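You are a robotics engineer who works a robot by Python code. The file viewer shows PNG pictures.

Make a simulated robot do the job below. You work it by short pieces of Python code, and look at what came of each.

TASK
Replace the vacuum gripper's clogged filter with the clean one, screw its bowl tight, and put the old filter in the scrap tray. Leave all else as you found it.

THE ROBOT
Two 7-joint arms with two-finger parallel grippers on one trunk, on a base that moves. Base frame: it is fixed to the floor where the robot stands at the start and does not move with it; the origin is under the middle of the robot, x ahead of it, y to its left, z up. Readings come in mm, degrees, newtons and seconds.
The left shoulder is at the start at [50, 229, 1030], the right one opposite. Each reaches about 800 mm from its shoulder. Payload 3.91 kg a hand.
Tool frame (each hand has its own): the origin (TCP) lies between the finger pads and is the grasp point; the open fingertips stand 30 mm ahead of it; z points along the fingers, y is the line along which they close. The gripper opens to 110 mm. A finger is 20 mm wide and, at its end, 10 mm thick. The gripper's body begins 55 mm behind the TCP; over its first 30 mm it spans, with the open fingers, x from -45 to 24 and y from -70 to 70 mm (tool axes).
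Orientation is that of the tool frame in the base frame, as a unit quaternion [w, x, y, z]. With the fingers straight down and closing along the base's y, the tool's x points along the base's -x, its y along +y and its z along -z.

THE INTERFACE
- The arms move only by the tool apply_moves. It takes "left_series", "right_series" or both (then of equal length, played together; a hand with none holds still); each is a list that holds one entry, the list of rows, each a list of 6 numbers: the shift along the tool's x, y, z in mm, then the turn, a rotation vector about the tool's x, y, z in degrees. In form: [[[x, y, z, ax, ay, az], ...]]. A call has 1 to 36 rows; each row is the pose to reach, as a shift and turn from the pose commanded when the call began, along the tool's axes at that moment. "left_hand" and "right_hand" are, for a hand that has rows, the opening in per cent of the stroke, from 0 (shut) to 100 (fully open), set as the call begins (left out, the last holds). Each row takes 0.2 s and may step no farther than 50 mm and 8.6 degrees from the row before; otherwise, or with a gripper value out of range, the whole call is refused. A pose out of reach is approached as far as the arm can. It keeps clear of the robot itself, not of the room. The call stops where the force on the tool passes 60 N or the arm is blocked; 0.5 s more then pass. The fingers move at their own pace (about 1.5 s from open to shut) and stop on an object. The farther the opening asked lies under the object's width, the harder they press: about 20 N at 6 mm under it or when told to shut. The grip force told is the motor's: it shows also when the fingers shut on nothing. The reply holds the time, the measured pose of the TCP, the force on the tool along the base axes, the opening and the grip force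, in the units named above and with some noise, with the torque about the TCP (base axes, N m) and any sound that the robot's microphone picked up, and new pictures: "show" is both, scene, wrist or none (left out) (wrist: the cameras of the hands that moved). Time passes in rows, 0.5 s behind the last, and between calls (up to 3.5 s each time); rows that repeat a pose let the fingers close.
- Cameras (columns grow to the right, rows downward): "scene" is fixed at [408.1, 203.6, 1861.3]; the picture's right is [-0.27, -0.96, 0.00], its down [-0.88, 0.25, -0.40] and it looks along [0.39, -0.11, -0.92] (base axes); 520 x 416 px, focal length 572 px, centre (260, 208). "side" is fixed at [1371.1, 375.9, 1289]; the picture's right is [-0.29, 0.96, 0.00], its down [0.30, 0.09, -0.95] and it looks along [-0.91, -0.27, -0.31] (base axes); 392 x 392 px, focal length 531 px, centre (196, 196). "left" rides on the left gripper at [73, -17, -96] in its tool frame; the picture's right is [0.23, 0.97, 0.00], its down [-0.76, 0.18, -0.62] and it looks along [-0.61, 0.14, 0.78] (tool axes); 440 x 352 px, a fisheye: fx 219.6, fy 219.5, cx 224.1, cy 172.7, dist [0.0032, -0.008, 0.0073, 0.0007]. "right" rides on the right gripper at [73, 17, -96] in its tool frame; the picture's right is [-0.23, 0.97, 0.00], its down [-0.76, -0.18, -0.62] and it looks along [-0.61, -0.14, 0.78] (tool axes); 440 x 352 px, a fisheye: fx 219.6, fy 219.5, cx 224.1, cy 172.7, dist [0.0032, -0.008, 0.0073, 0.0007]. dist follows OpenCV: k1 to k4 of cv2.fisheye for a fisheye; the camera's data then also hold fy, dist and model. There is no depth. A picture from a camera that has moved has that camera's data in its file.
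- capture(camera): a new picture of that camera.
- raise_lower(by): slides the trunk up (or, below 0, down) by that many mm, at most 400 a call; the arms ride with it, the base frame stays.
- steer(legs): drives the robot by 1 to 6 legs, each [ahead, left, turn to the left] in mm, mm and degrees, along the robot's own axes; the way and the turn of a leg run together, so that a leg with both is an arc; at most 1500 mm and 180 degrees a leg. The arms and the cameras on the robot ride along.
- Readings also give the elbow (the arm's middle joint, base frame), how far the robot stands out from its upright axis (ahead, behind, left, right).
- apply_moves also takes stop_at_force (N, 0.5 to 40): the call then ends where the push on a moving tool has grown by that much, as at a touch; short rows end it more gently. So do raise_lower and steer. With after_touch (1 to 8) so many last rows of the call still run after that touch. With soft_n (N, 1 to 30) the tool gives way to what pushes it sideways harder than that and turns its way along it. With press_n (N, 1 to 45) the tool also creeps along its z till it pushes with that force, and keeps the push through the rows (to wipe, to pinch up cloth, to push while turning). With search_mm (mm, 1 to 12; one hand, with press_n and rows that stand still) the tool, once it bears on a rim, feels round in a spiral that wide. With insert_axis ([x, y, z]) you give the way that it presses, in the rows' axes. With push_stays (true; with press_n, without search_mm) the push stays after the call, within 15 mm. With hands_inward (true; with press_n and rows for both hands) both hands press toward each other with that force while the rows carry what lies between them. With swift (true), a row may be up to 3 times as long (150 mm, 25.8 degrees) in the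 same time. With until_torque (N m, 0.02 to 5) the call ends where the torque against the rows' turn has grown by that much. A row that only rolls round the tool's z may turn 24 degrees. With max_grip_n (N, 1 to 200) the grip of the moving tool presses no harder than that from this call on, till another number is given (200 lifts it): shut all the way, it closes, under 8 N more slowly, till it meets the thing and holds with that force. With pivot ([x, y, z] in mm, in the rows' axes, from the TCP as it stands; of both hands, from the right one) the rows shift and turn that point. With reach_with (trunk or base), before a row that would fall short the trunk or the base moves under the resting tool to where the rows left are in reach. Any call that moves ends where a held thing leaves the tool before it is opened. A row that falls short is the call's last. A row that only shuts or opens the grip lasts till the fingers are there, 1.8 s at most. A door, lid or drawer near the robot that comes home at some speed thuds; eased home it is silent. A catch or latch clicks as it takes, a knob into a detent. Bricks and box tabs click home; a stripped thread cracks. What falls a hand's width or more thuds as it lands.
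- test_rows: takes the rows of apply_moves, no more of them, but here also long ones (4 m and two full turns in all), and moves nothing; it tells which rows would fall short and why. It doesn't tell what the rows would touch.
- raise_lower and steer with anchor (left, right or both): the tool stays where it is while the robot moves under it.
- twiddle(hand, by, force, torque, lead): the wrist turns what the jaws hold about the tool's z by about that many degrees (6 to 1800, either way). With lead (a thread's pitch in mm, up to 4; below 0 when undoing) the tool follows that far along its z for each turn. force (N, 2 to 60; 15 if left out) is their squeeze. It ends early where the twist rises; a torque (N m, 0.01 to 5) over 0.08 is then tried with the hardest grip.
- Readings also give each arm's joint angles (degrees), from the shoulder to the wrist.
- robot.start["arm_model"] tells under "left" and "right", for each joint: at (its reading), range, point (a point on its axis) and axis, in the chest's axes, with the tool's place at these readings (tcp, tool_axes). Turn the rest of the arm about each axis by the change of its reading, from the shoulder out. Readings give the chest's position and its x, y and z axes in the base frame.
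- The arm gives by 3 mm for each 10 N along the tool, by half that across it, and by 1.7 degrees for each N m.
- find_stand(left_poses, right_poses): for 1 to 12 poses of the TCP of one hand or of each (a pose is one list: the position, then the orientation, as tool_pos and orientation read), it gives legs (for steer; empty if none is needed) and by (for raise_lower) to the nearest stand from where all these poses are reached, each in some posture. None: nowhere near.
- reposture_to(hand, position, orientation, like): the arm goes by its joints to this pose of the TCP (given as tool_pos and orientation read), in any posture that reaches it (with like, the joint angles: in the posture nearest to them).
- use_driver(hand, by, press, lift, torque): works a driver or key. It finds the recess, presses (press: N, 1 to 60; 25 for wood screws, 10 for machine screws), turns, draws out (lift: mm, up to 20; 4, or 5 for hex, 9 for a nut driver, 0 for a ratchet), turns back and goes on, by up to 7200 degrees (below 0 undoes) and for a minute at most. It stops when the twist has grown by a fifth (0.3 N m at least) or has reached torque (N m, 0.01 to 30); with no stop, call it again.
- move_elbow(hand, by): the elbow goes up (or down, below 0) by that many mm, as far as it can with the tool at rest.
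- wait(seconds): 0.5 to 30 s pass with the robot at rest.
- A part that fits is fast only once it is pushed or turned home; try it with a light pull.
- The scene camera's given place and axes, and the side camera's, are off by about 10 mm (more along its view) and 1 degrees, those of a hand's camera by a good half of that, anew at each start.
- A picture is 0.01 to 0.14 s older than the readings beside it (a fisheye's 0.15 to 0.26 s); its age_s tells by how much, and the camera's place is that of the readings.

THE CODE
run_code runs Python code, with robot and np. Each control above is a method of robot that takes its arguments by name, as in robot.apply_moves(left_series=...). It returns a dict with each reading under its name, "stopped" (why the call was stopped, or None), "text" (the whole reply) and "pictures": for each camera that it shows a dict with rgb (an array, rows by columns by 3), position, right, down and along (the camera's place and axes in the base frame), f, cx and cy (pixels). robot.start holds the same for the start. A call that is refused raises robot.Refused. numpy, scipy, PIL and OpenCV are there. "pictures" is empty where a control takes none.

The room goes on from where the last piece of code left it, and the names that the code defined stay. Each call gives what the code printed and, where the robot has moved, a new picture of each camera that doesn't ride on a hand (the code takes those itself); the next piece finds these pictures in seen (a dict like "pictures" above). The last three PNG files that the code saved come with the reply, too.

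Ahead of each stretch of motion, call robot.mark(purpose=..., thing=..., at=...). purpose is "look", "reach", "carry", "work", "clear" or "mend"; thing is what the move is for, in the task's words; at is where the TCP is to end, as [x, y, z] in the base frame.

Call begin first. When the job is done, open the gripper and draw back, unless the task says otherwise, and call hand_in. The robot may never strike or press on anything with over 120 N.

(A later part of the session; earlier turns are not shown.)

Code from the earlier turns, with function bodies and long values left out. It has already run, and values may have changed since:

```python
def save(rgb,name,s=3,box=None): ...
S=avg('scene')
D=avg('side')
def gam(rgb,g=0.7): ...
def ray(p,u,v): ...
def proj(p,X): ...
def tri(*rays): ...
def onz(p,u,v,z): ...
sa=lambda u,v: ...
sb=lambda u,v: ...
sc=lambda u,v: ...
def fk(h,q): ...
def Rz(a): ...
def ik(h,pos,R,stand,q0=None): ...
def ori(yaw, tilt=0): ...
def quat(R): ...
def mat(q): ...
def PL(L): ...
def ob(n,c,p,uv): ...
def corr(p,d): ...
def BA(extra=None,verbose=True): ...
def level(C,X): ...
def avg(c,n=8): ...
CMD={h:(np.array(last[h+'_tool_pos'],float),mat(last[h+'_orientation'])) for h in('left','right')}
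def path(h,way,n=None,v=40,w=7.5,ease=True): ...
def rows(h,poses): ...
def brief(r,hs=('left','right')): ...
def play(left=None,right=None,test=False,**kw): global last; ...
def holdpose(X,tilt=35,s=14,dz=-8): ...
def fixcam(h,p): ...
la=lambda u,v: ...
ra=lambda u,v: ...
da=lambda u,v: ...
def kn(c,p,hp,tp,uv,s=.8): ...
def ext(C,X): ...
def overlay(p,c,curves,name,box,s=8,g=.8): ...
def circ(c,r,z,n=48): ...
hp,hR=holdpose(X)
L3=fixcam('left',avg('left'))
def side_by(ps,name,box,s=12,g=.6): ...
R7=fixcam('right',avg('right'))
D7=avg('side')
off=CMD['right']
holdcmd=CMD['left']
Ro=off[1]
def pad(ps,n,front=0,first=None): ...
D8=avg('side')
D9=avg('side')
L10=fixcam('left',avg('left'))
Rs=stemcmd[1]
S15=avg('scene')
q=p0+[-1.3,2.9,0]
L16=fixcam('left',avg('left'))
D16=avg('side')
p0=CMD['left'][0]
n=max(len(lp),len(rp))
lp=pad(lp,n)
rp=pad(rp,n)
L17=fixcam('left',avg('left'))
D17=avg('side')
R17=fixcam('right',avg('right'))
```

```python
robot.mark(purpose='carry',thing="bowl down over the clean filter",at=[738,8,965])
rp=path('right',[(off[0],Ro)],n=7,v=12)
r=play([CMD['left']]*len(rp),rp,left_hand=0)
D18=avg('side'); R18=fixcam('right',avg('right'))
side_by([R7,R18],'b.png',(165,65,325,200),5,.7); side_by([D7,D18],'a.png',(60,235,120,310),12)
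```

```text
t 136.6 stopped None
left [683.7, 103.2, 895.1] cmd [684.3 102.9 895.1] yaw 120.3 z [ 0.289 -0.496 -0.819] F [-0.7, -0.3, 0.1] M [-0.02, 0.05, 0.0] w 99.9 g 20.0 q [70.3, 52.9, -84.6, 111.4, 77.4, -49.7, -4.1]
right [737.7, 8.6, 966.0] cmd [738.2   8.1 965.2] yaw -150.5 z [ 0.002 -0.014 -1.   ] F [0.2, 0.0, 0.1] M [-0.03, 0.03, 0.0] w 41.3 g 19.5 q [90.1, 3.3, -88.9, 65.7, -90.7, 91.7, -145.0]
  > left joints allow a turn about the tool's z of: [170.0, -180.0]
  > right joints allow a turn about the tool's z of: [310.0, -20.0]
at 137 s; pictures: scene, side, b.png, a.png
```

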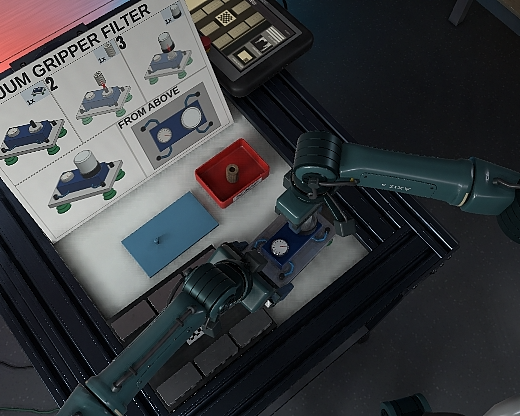

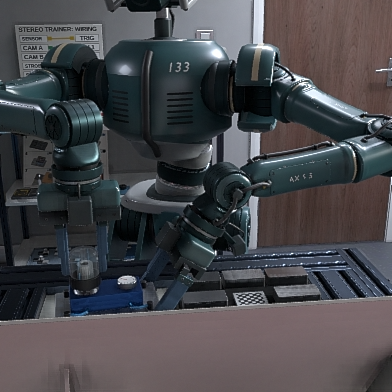

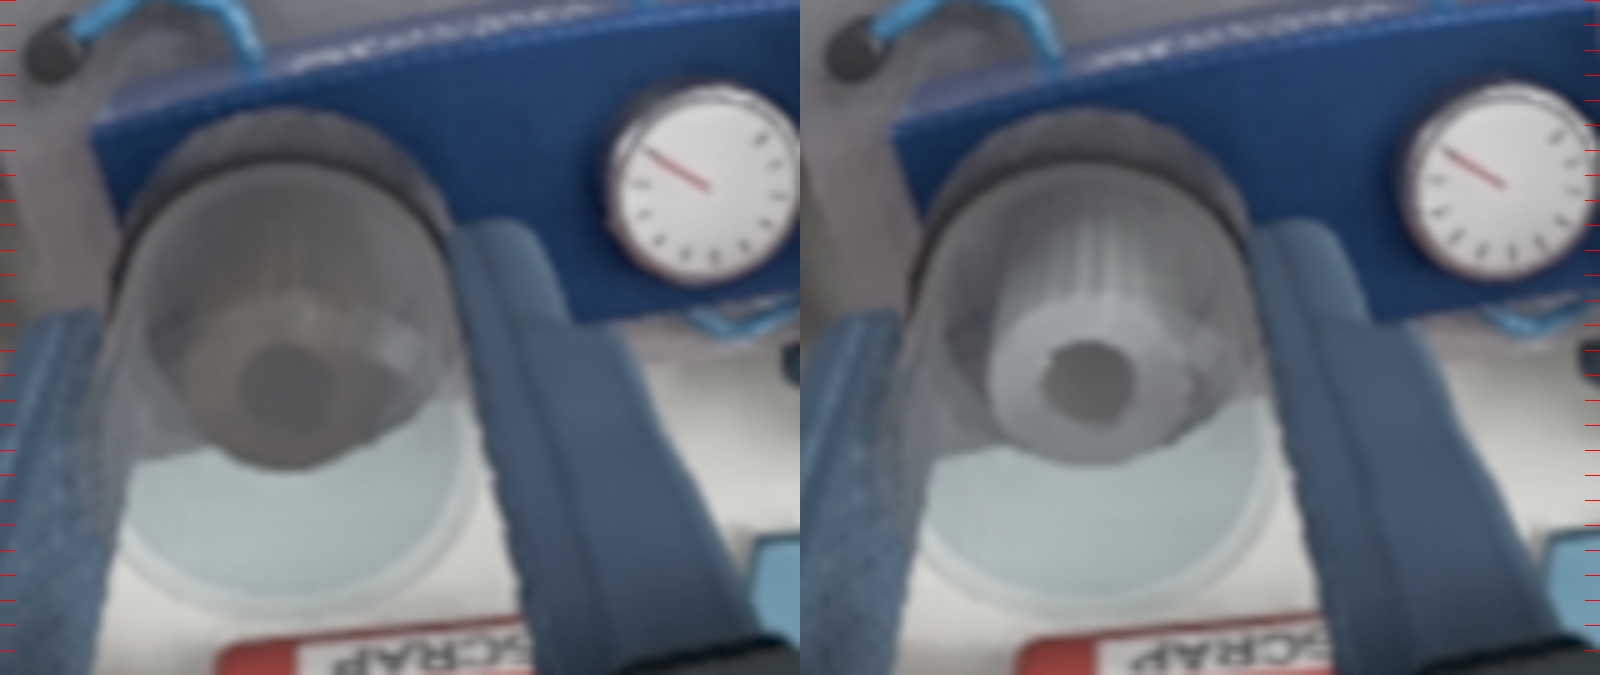

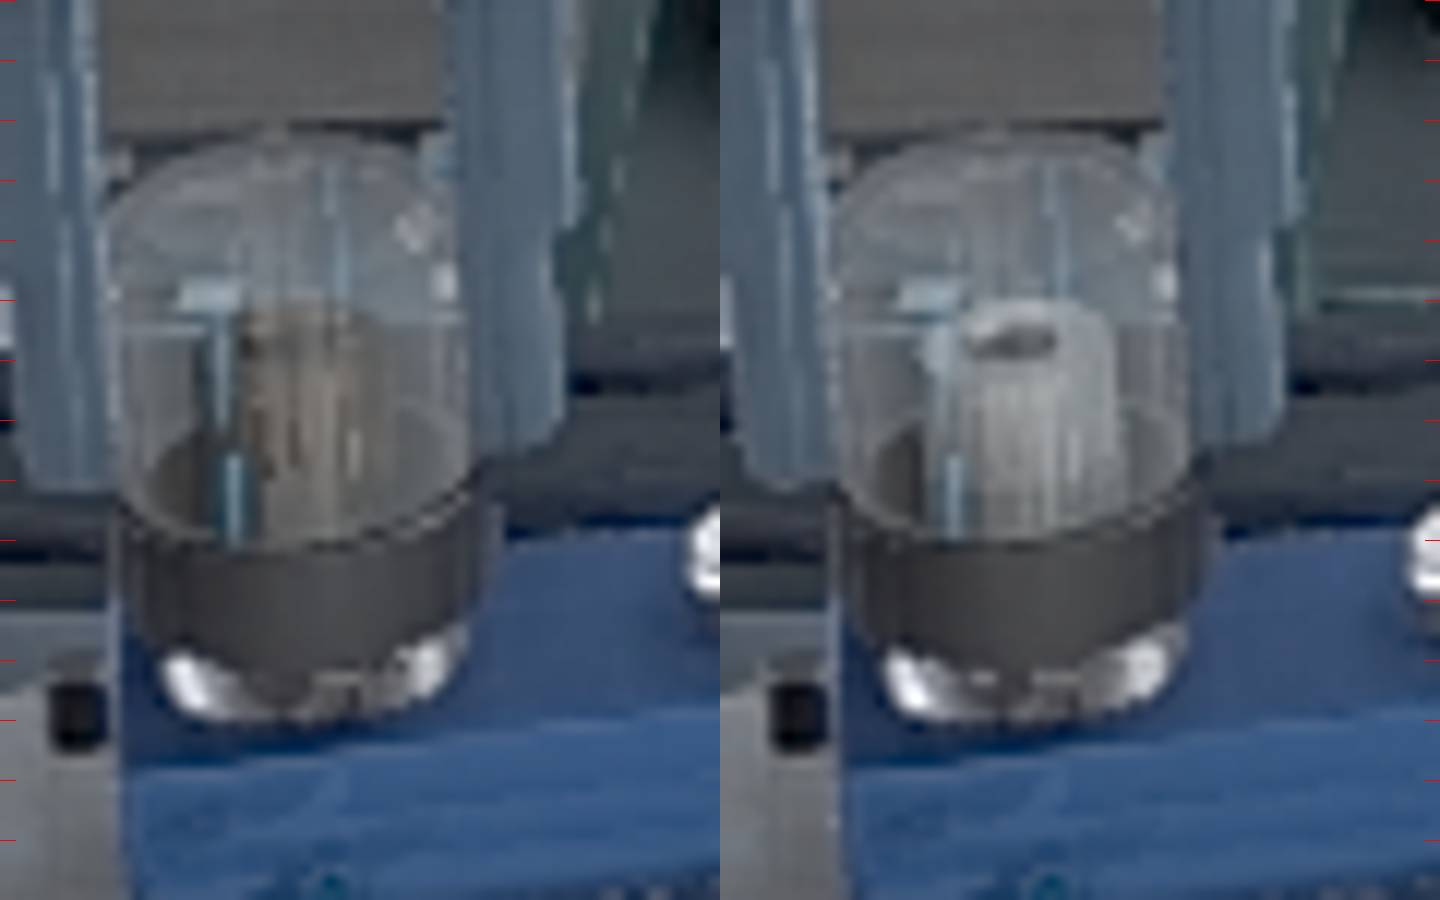

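```python
robot.mark(purpose='carry',thing="bowl onto its thread",at=[738,7.5,960])
Rv=ori(209.4); pv=off[0]+51*Ro[:,2]-51*Rv[:,2]+[0.3,-0.3,0]
rp=[(pv+[0,0,-d],Rv) for d in (1,3,5,6.5,8,9.5)]
r=play(None,rp,stop_at_force=5)
D19=avg('side'); R19=fixcam('right',avg('right'))
side_by([R18,R19],'b.png',(165,65,325,200),5,.7); side_by([D,D19],'a.png',(60,235,120,310),12)
```

```text
t 138.5 stopped stopped in row 6 (right hand): the force on the tool changed by as much as was asked; the commanded pose now lies on the row's line, as far along as the tool got
left [683.8, 103.1, 895.0] cmd [684.3 102.9 895.1] yaw 120.4 z [ 0.292 -0.495 -0.819] F [0.0, -1.0, 1.0] M [-0.01, -0.04, 0.05] w 99.9 g 20.3 q [70.3, 52.9, -84.6, 111.3, 77.4, -49.6, -4.2]
right [739.5, 7.2, 960.7] cmd [739.5   7.2 960.7] yaw -150.3 z [-0.002 -0.001 -1.   ] F [-0.2, 0.3, -0.2] M [-0.09, -0.09, -0.01] w 41.6 g 19.3 q [89.4, 3.8, -88.9, 66.1, -90.9, 90.8, -145.2]
  > right joints allow a turn about the tool's z of: [320.0, -20.0]
  > stopped in row 6 (right hand): the force on the tool changed by as much as was asked; the commanded pose now lies on the row's line, as far along as the tool got
at 138 s; pictures: scene, side, b.png, a.png
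```

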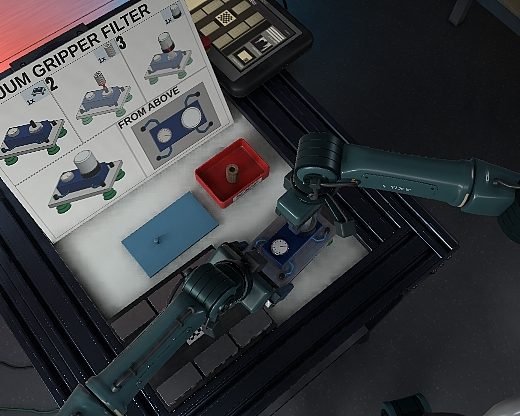

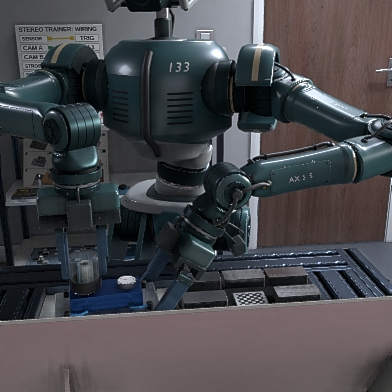

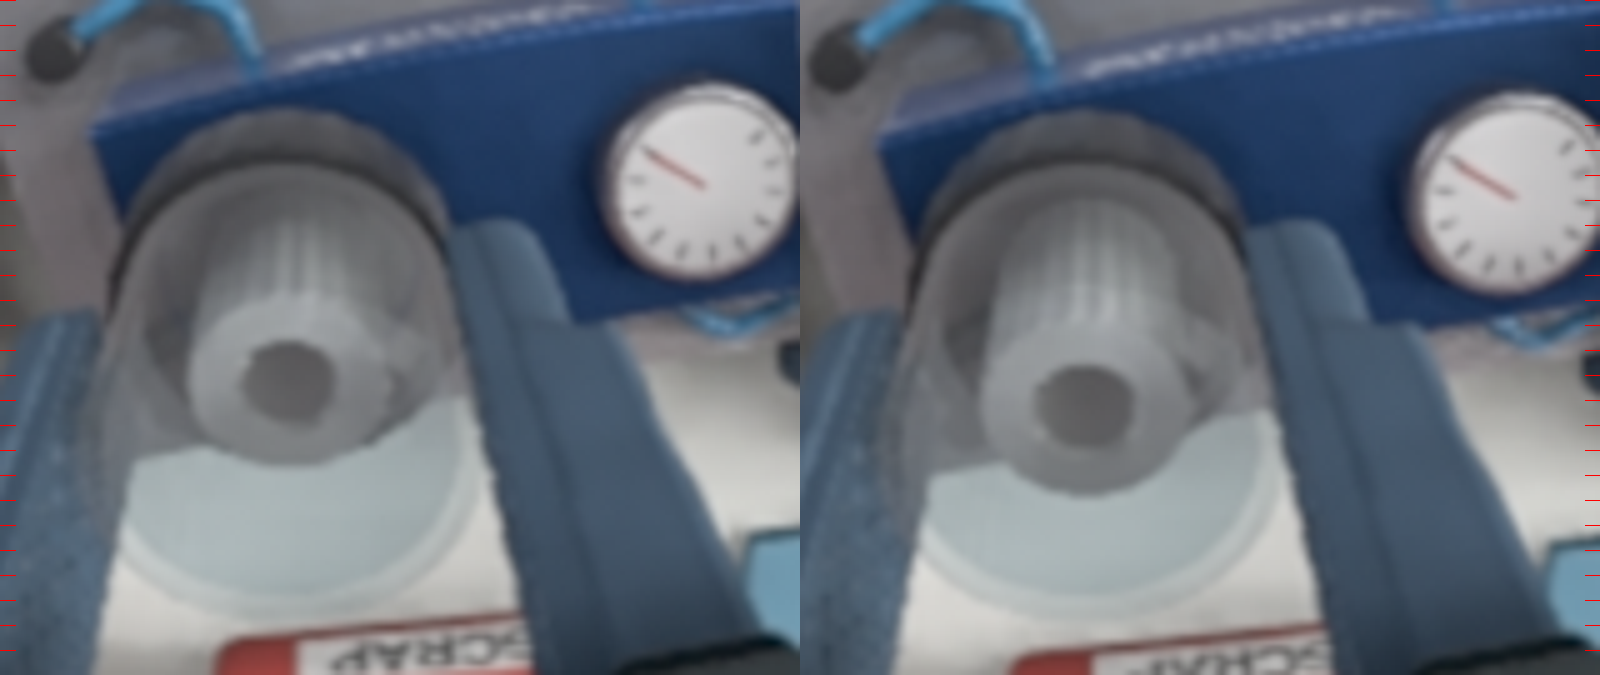

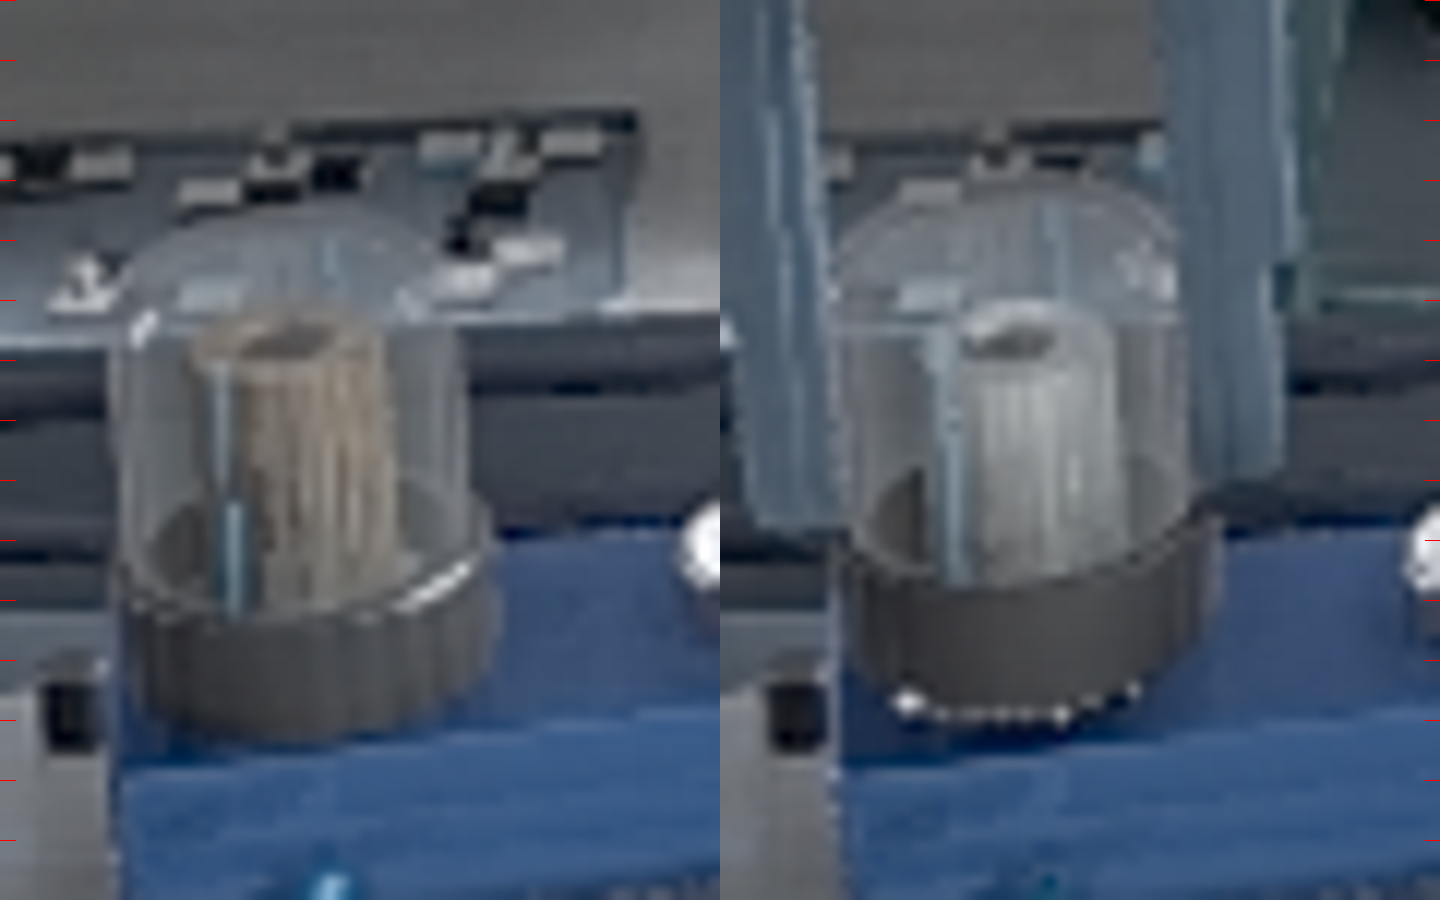

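```python
robot.mark(purpose='work',thing="bowl (screw on)",at=[739,7.3,959])
ang=[8]+list(range(24,281,16))+[288]
rw=[[0,0,0,0,0,float(a)] for a in ang]
print(robot.test_rows(right_series=[rw])['text'])
r=robot.apply_moves(right_series=[rw],press_n=5,until_torque=0.25); last=r
CMD['right']=(np.array(r['right_tool_pos'],float),mat(r['right_orientation'])); brief(r)
D20=avg('side'); R20=fixcam('right',avg('right'))
save(gam(R20['rgb']),'b.png',6,(130,70,330,240)); side_by([D19,D20],'a.png',(60,235,120,310),12)
```

```text
every row is in reach
t 142.7 stopped None
left [683.7, 103.1, 895.0] cmd [684.3 102.9 895.1] yaw 120.4 z [ 0.29  -0.492 -0.821] F [0.9, 0.0, -0.2] M [-0.01, -0.08, 0.09] w 99.9 g 20.4 q [70.3, 52.9, -84.6, 111.3, 77.4, -49.7, -4.1]
right [740.1, 7.5, 959.8] cmd [740.1   7.5 959.8] yaw -78.6 z [ 0. -0. -1.] F [-1.2, 2.4, 4.7] M [-0.08, 0.06, 0.05] w 41.6 g 19.6 q [88.3, 3.7, -87.3, 66.1, -92.6, 91.7, 142.9]
  > right joints allow a turn about the tool's z of: [30.0, -310.0]
at 143 s; pictures: scene, side, b.png, a.png
```

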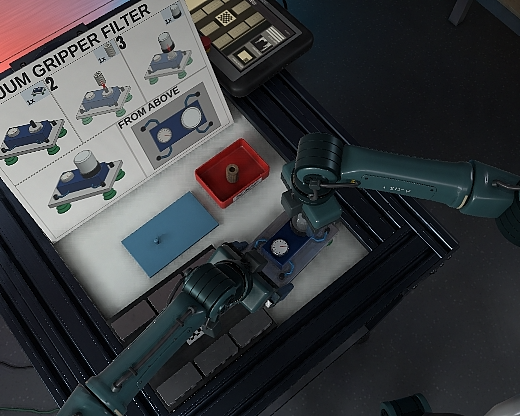

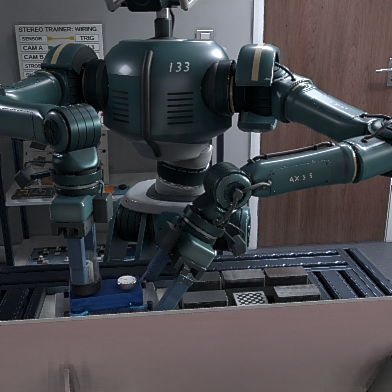

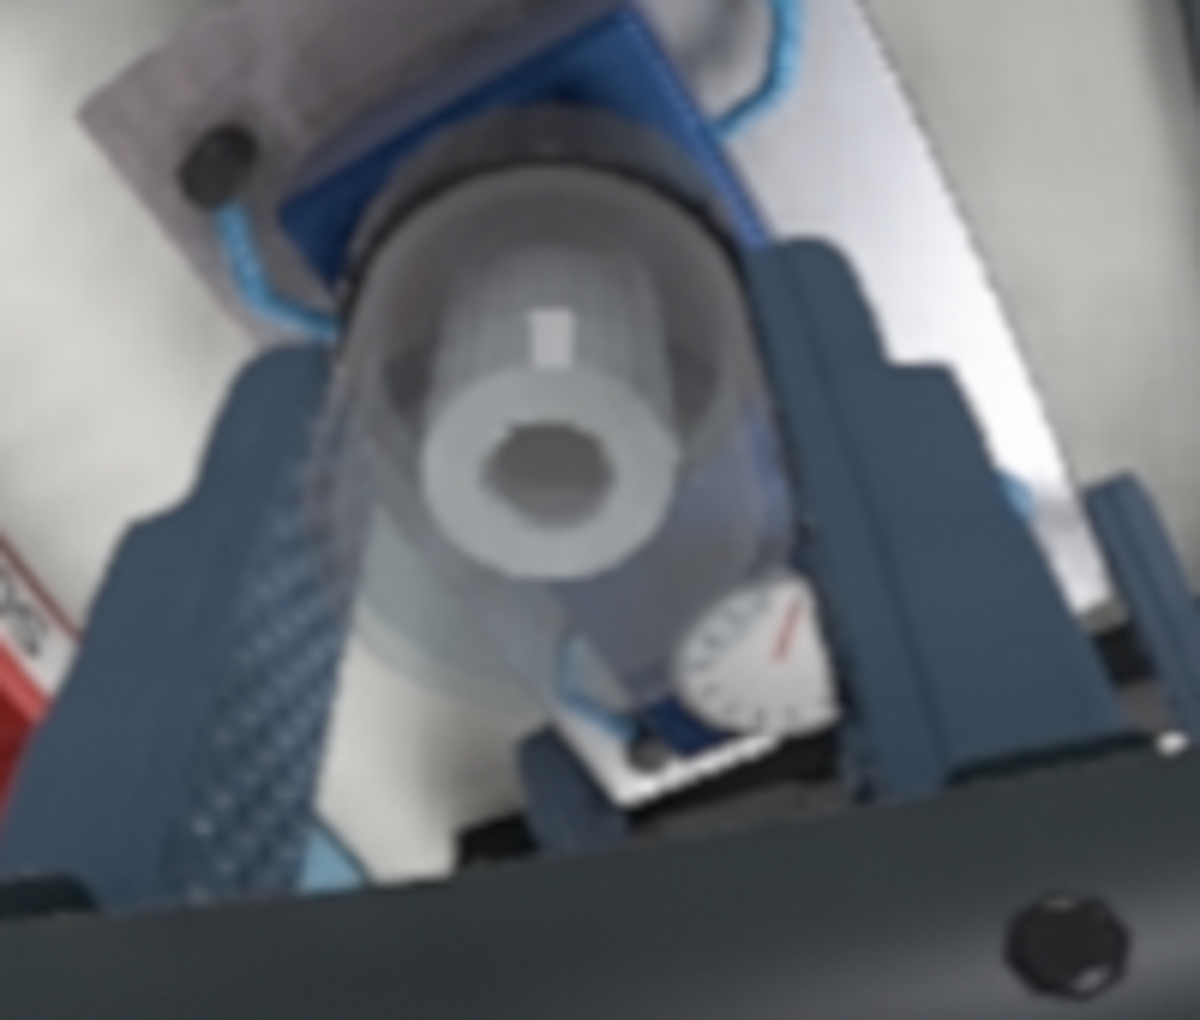

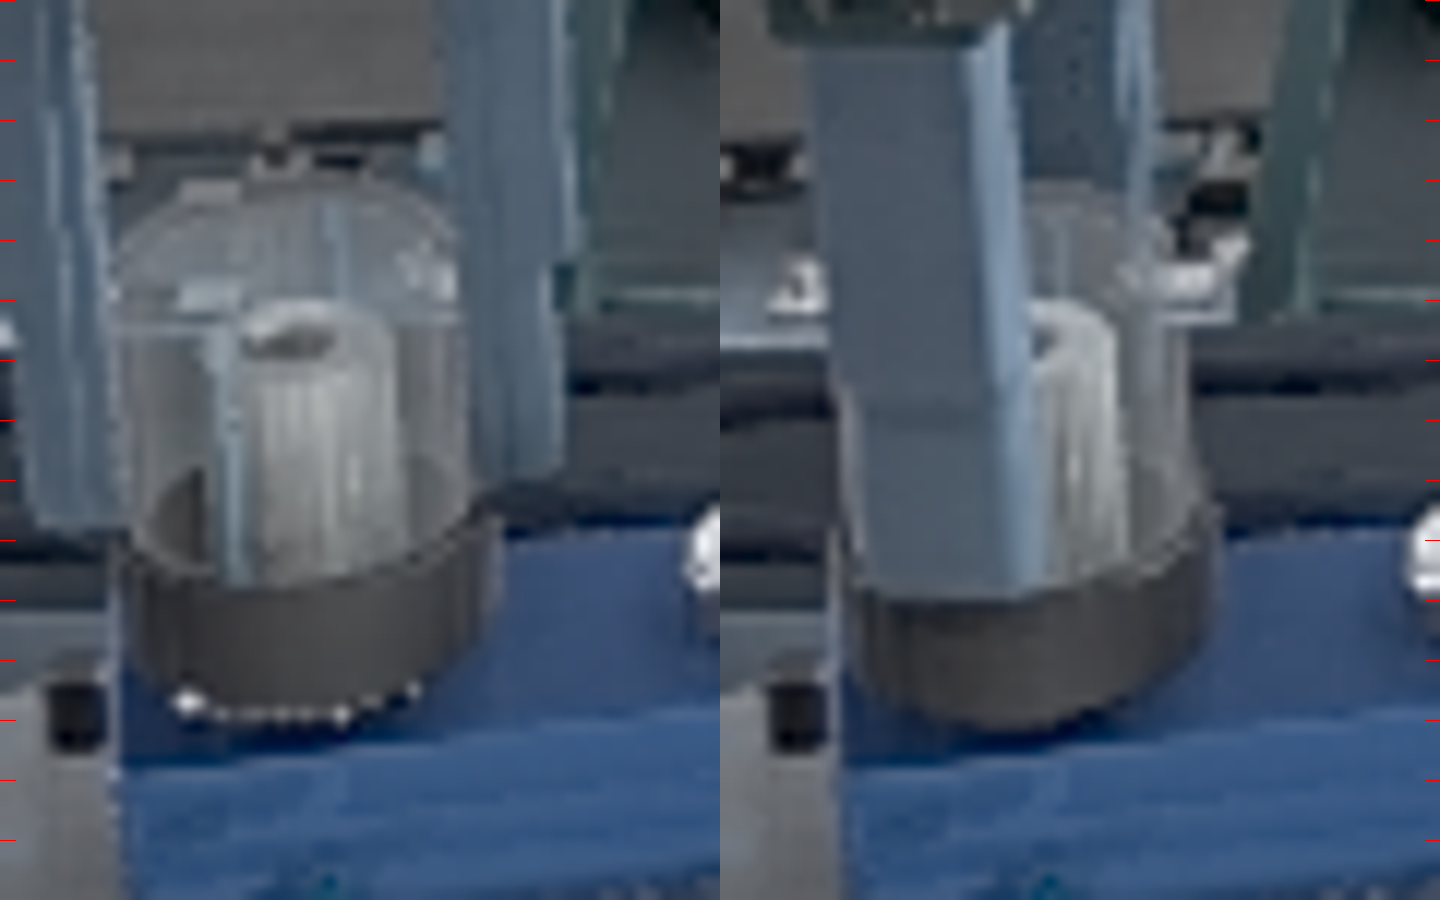

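```python
def stroke(back=288,fwd=288,step=18,up=0.0,tq=0.2):
    global last
    rb=[[0,0,-up,0,0,0]]+[[0,0,-up,0,0,-float(a)] for a in np.linspace(0,back,int(np.ceil(back/23))+1)[1:]]
    r=robot.apply_moves(right_series=[rb],right_hand=48); last=r
    CMD['right']=(np.array(r['right_tool_pos'],float),mat(r['right_orientation'])); brief(r,('right',))
    if r['stopped']: return r
    an=np.linspace(0,fwd,int(np.ceil(fwd/step))+1)
    rw=[[0,0,float(1.5*a/360),0,0,float(a)] for a in an]
    r=robot.apply_moves(right_series=[rw],right_hand=0,until_torque=tq); last=r
    CMD['right']=(np.array(r['right_tool_pos'],float),mat(r['right_orientation'])); brief(r)
    return r
robot.mark(purpose='work',thing="bowl (screw on)",at=[739,7.3,958])
r=stroke(up=1.4)
D21=avg('side'); side_by([D20,D21],'a.png',(60,235,120,310),12)
```

```text
t 146.0 stopped None
right [740.4, 7.0, 958.7] cmd [740.4   7.  958.7] yaw -150.3 z [-0.002 -0.001 -1.   ] F [-0.1, -0.3, 0.4] M [0.01, -0.01, 0.03] w 52.4 g 0.1 q [89.4, 3.7, -89.4, 65.8, -90.6, 90.4, -145.4]
  > right joints allow a turn about the tool's z of: [320.0, -20.0]
t 150.0 stopped None
left [683.8, 103.2, 895.0] cmd [684.3 102.9 895.1] yaw 120.2 z [ 0.291 -0.497 -0.818] F [-0.2, -0.3, 1.1] M [0.0, 0.19, -0.17] w 99.9 g 20.3 q [70.3, 52.9, -84.6, 111.3, 77.5, -49.7, -4.2]
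right [740.5, 8.1, 957.6] cmd [740.5   8.1 957.6] yaw -78.6 z [ 0.    -0.003 -1.   ] F [-2.1, 2.6, 0.4] M [-0.04, 0.04, 0.04] w 40.4 g 20.3 q [88.6, 3.7, -88.3, 66.0, -92.0, 91.0, 143.0]
  > right joints allow a turn about the tool's z of: [30.0, -310.0]
at 150 s; pictures: scene, side, a.png
```

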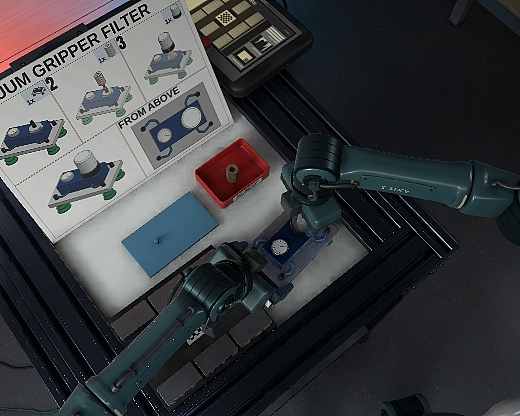

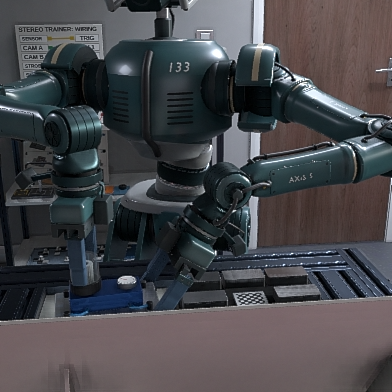

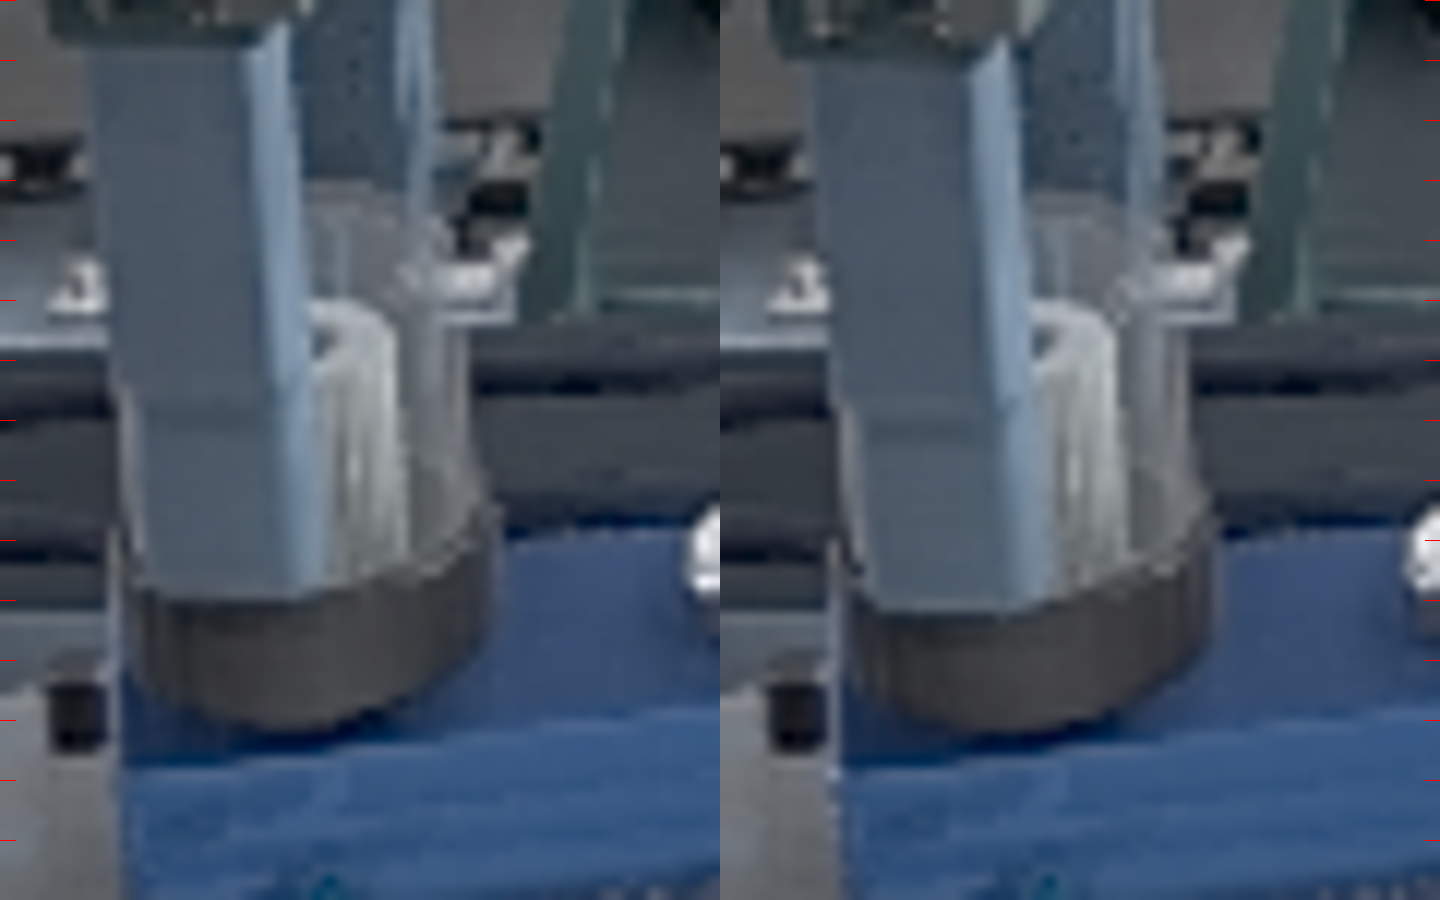

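```python
r=stroke(step=15)
D22=avg('side'); side_by([D,D22],'a.png',(60,235,120,310),12)
```

```text
t 153.5 stopped None
right [740.5, 5.9, 956.5] cmd [740.5   5.9 956.5] yaw -150.3 z [ 0.001  0.004 -1.   ] F [0.7, 0.2, 0.7] M [0.01, 0.04, -0.01] w 53.2 g 0.1 q [89.5, 4.0, -89.7, 66.2, -90.4, 89.9, -145.3]
  > right joints allow a turn about the tool's z of: [320.0, -20.0]
t 158.6 stopped None
left [684.5, 102.4, 894.5] cmd [684.3 102.9 895.1] yaw 120.2 z [ 0.29  -0.494 -0.819] F [1.6, 0.0, 0.9] M [-0.21, 0.14, -0.15] w 99.9 g 19.8 q [69.8, 52.7, -84.2, 111.1, 77.2, -49.9, -4.3]
right [740.1, 7.7, 955.9] cmd [740.1   7.7 955.9] yaw -78.4 z [-0.003  0.003 -1.   ] F [1.4, 3.4, -0.5] M [0.05, 0.03, 0.05] w 41.3 g 20.3 q [87.6, 3.7, -87.1, 65.8, -93.1, 91.5, 142.7]
  > right joints allow a turn about the tool's z of: [30.0, -310.0]
at 159 s; pictures: scene, side, a.png
```

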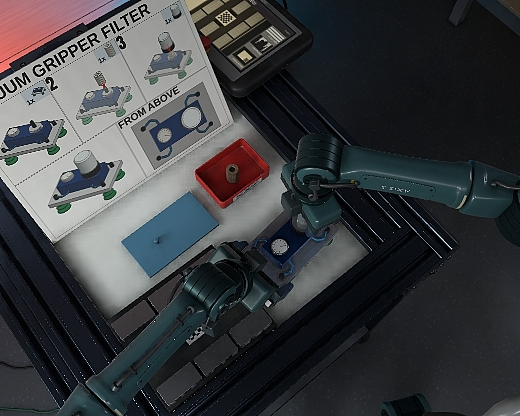

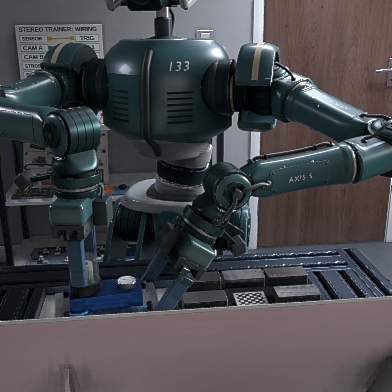

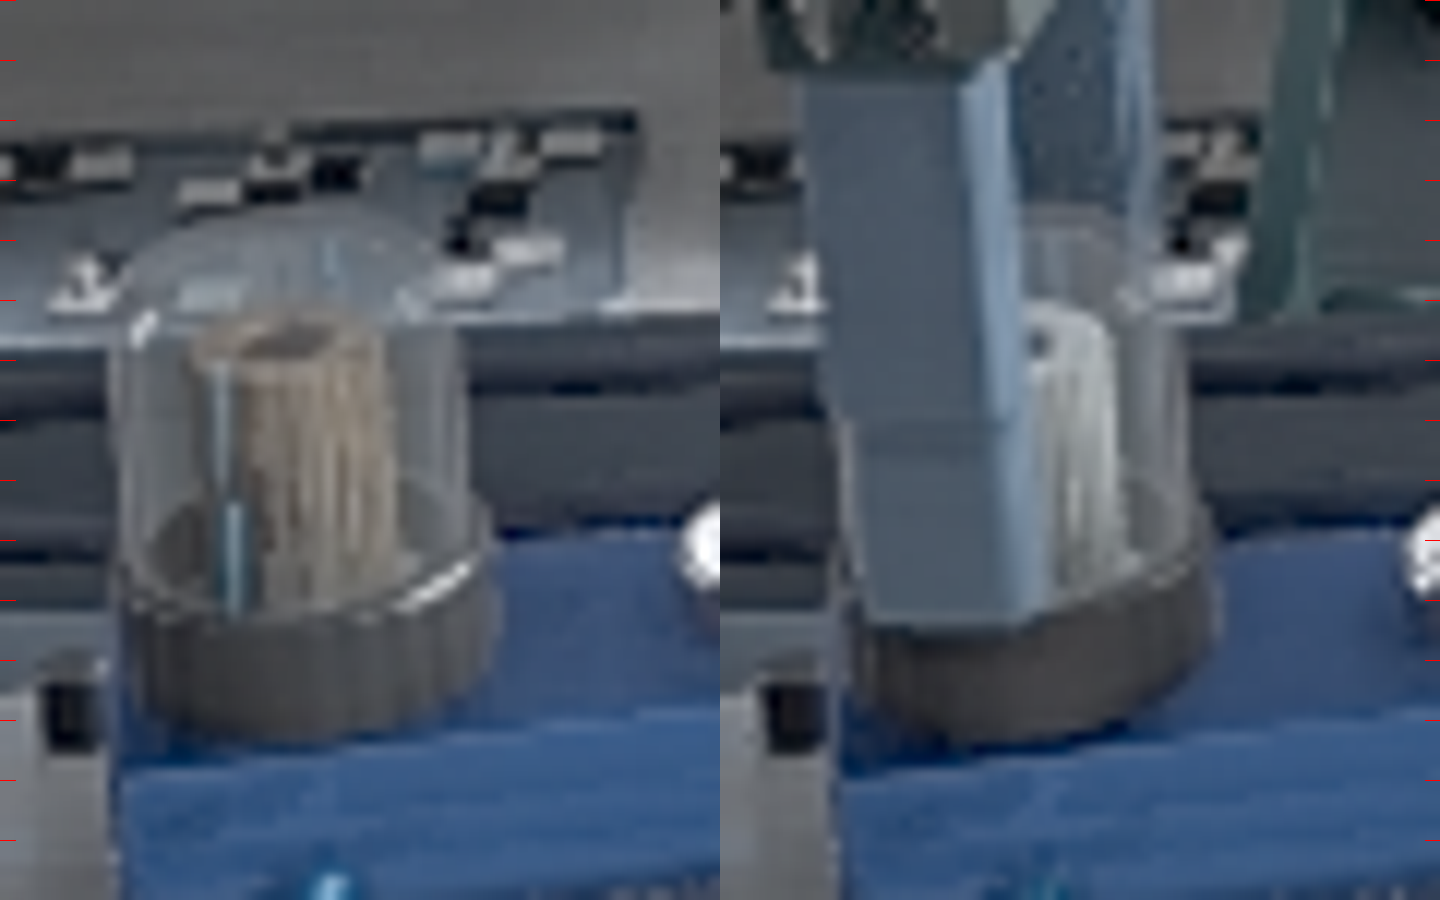

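```python
r=stroke(step=8.3,up=0.5)
D23=avg('side'); side_by([D,D23],'a.png',(60,235,120,310),12)
```

```text
t 162.1 stopped None
right [739.7, 6.5, 956.1] cmd [739.7   6.5 956.1] yaw -150.1 z [-0.002  0.001 -1.   ] F [0.5, -0.1, -0.7] M [0.0, 0.02, 0.01] w 52.3 g 0.2 q [89.2, 3.9, -89.5, 66.1, -90.8, 90.1, -145.6]
  > right joints allow a turn about the tool's z of: [320.0, -20.0]
t 168.3 stopped stopped in row 28 (right hand): the torque grew by the amount asked; the commanded pose is now the measured one
left [684.0, 102.3, 894.5] cmd [684.3 102.9 895.1] yaw 120.3 z [ 0.292 -0.495 -0.818] F [1.3, -1.0, 0.1] M [0.04, -0.08, 0.14] w 99.9 g 20.4 q [69.7, 52.9, -84.2, 111.3, 77.1, -49.7, -4.1]
right [740.3, 7.0, 956.2] cmd [740.3   7.  956.2] yaw -0.3 z [ 0.002 -0.002 -1.   ] F [-0.3, 0.8, -0.4] M [-0.03, 0.01, -0.24] w 40.8 g 20.0 q [88.6, 3.7, -88.8, 65.9, -91.9, 90.5, 64.7]
  > right joints allow a turn about the tool's z of: [110.0, -230.0]
  > stopped in row 28 (right hand): the torque grew by the amount asked; the commanded pose is now the measured one
at 168 s; pictures: scene, side, a.png
```

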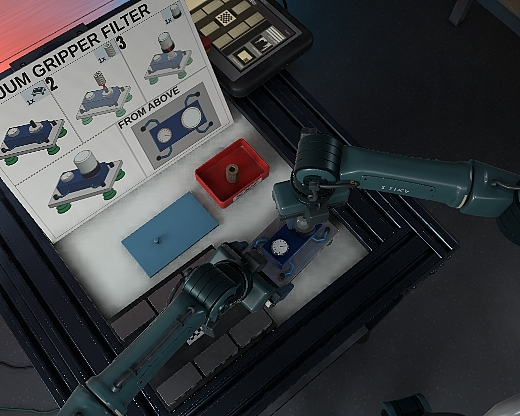

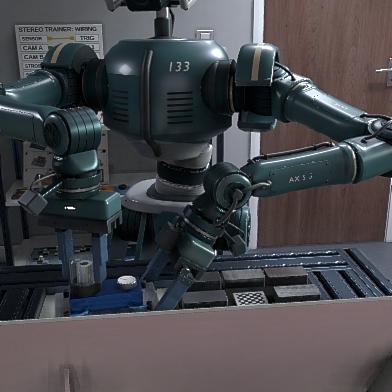

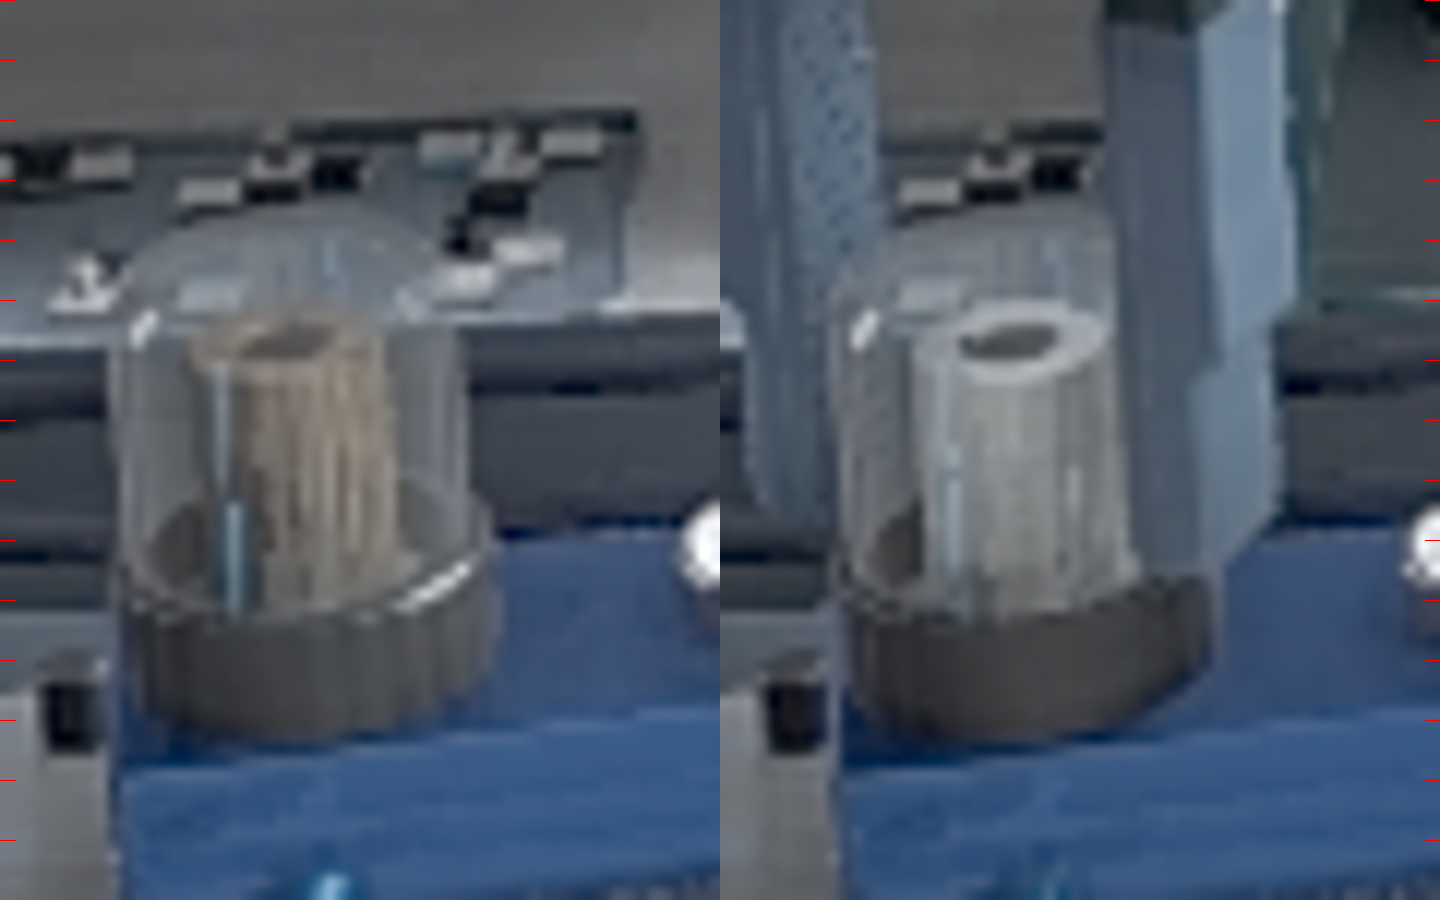

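```python
robot.mark(purpose='work',thing="bowl (tighten)",at=[740,7,956])
R23=fixcam('right',avg('right'))
rw=[[0,0,0,0,0,float(a)] for a in np.arange(1,25)*1.2]
r=robot.apply_moves(right_series=[rw],until_torque=0.62); last=r
CMD['right']=(np.array(r['right_tool_pos'],float),mat(r['right_orientation'])); brief(r)
R24=fixcam('right',avg('right')); side_by([R23,R24],'b.png',(165,65,285,200),6,.55)
```

```text
t 172.5 stopped stopped in row 15 (right hand): the torque grew by the amount asked; the commanded pose is now the measured one
left [684.1, 102.5, 894.5] cmd [684.3 102.9 895.1] yaw 120.2 z [ 0.29  -0.494 -0.819] F [0.5, 0.0, -0.2] M [0.05, -0.05, -0.04] w 99.9 g 20.0 q [69.8, 52.8, -84.2, 111.1, 77.4, -49.9, -4.5]
right [740.2, 6.8, 956.2] cmd [740.2   6.8 956.2] yaw -15.2 z [ 0.     0.002 -1.   ] F [-0.7, -0.5, -0.1] M [0.01, 0.01, -0.03] w 40.5 g 18.6 q [88.5, 3.7, -88.7, 65.9, -91.9, 90.5, 79.5]
  > right joints allow a turn about the tool's z of: [90.0, -250.0]
  > stopped in row 15 (right hand): the torque grew by the amount asked; the commanded pose is now the measured one
at 172 s; pictures: scene, side, b.png
```

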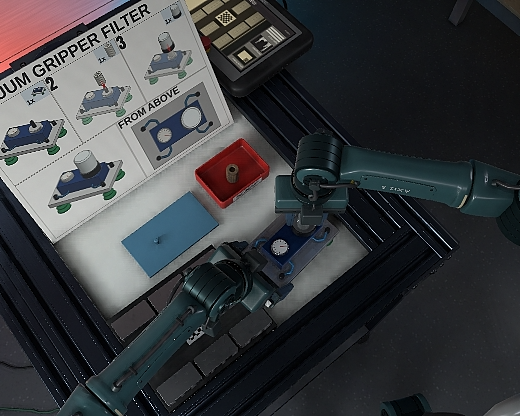

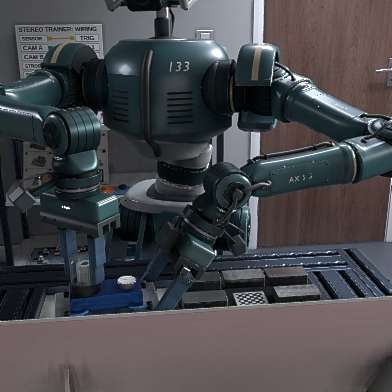

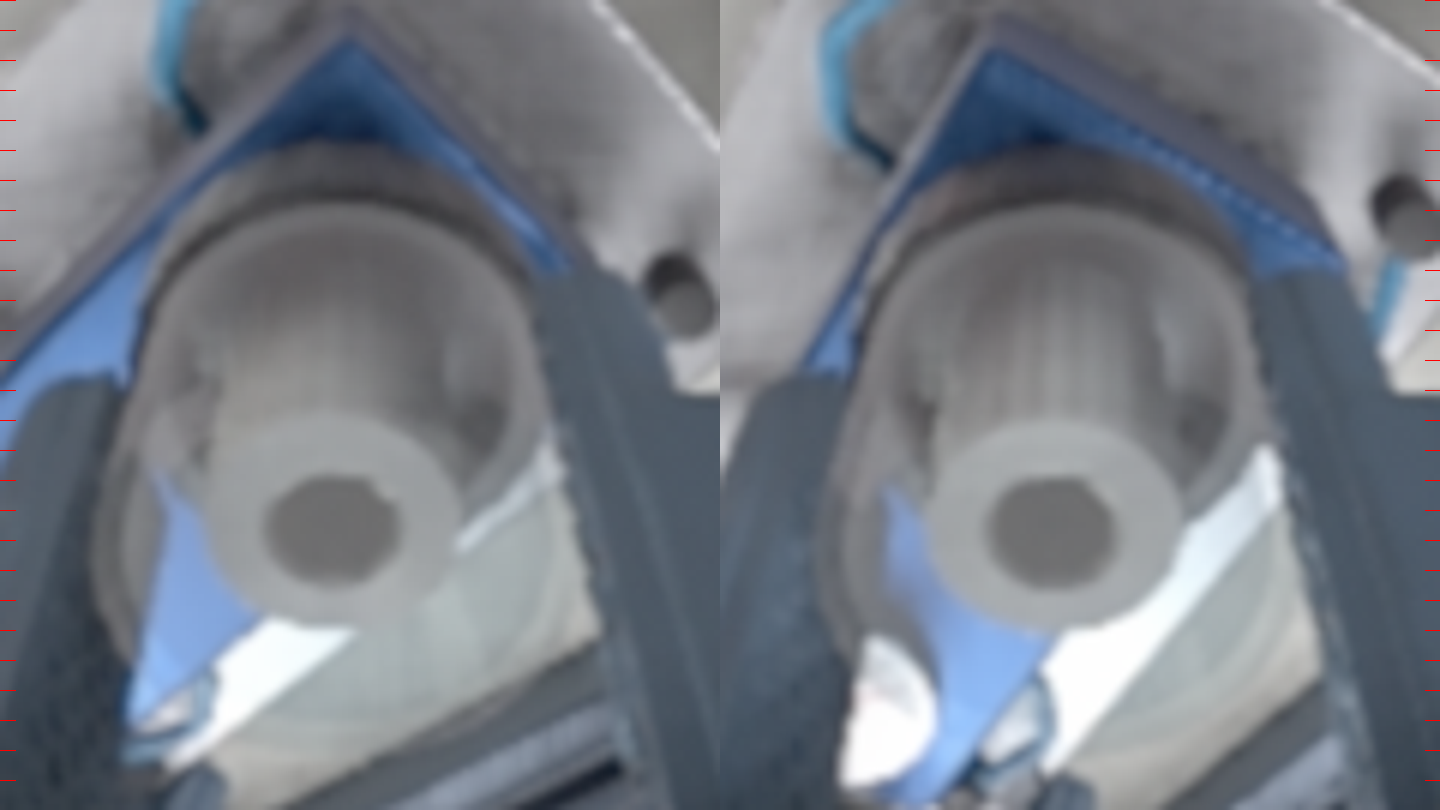

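```python
rw=[[0,0,0,0,0,float(a)] for a in np.arange(1,27)*1.5]
r=robot.apply_moves(right_series=[rw],until_torque=0.62); last=r
CMD['right']=(np.array(r['right_tool_pos'],float),mat(r['right_orientation'])); brief(r)
D25=avg('side'); side_by([D,D25],'a.png',(60,235,150,320),8)
```

```text
t 173.5 stopped stopped in row 3 (right hand): the torque grew by the amount asked; the commanded pose is now the measured one
left [684.3, 102.6, 894.5] cmd [684.3 102.9 895.1] yaw 120.0 z [ 0.286 -0.496 -0.82 ] F [0.5, 1.8, 1.1] M [0.04, 0.04, -0.08] w 99.9 g 19.8 q [69.8, 52.8, -84.2, 111.0, 77.7, -49.9, -4.9]
right [740.1, 6.7, 956.2] cmd [740.1   6.7 956.2] yaw -16.0 z [ 0. -0. -1.] F [-0.1, -0.8, -0.7] M [-0.02, 0.02, -0.12] w 40.5 g 18.7 q [88.5, 3.8, -88.7, 66.0, -91.9, 90.5, 80.3]
  > right joints allow a turn about the tool's z of: [90.0, -250.0]
  > stopped in row 3 (right hand): the torque grew by the amount asked; the commanded pose is now the measured one
at 173 s; pictures: scene, side, a.png
```

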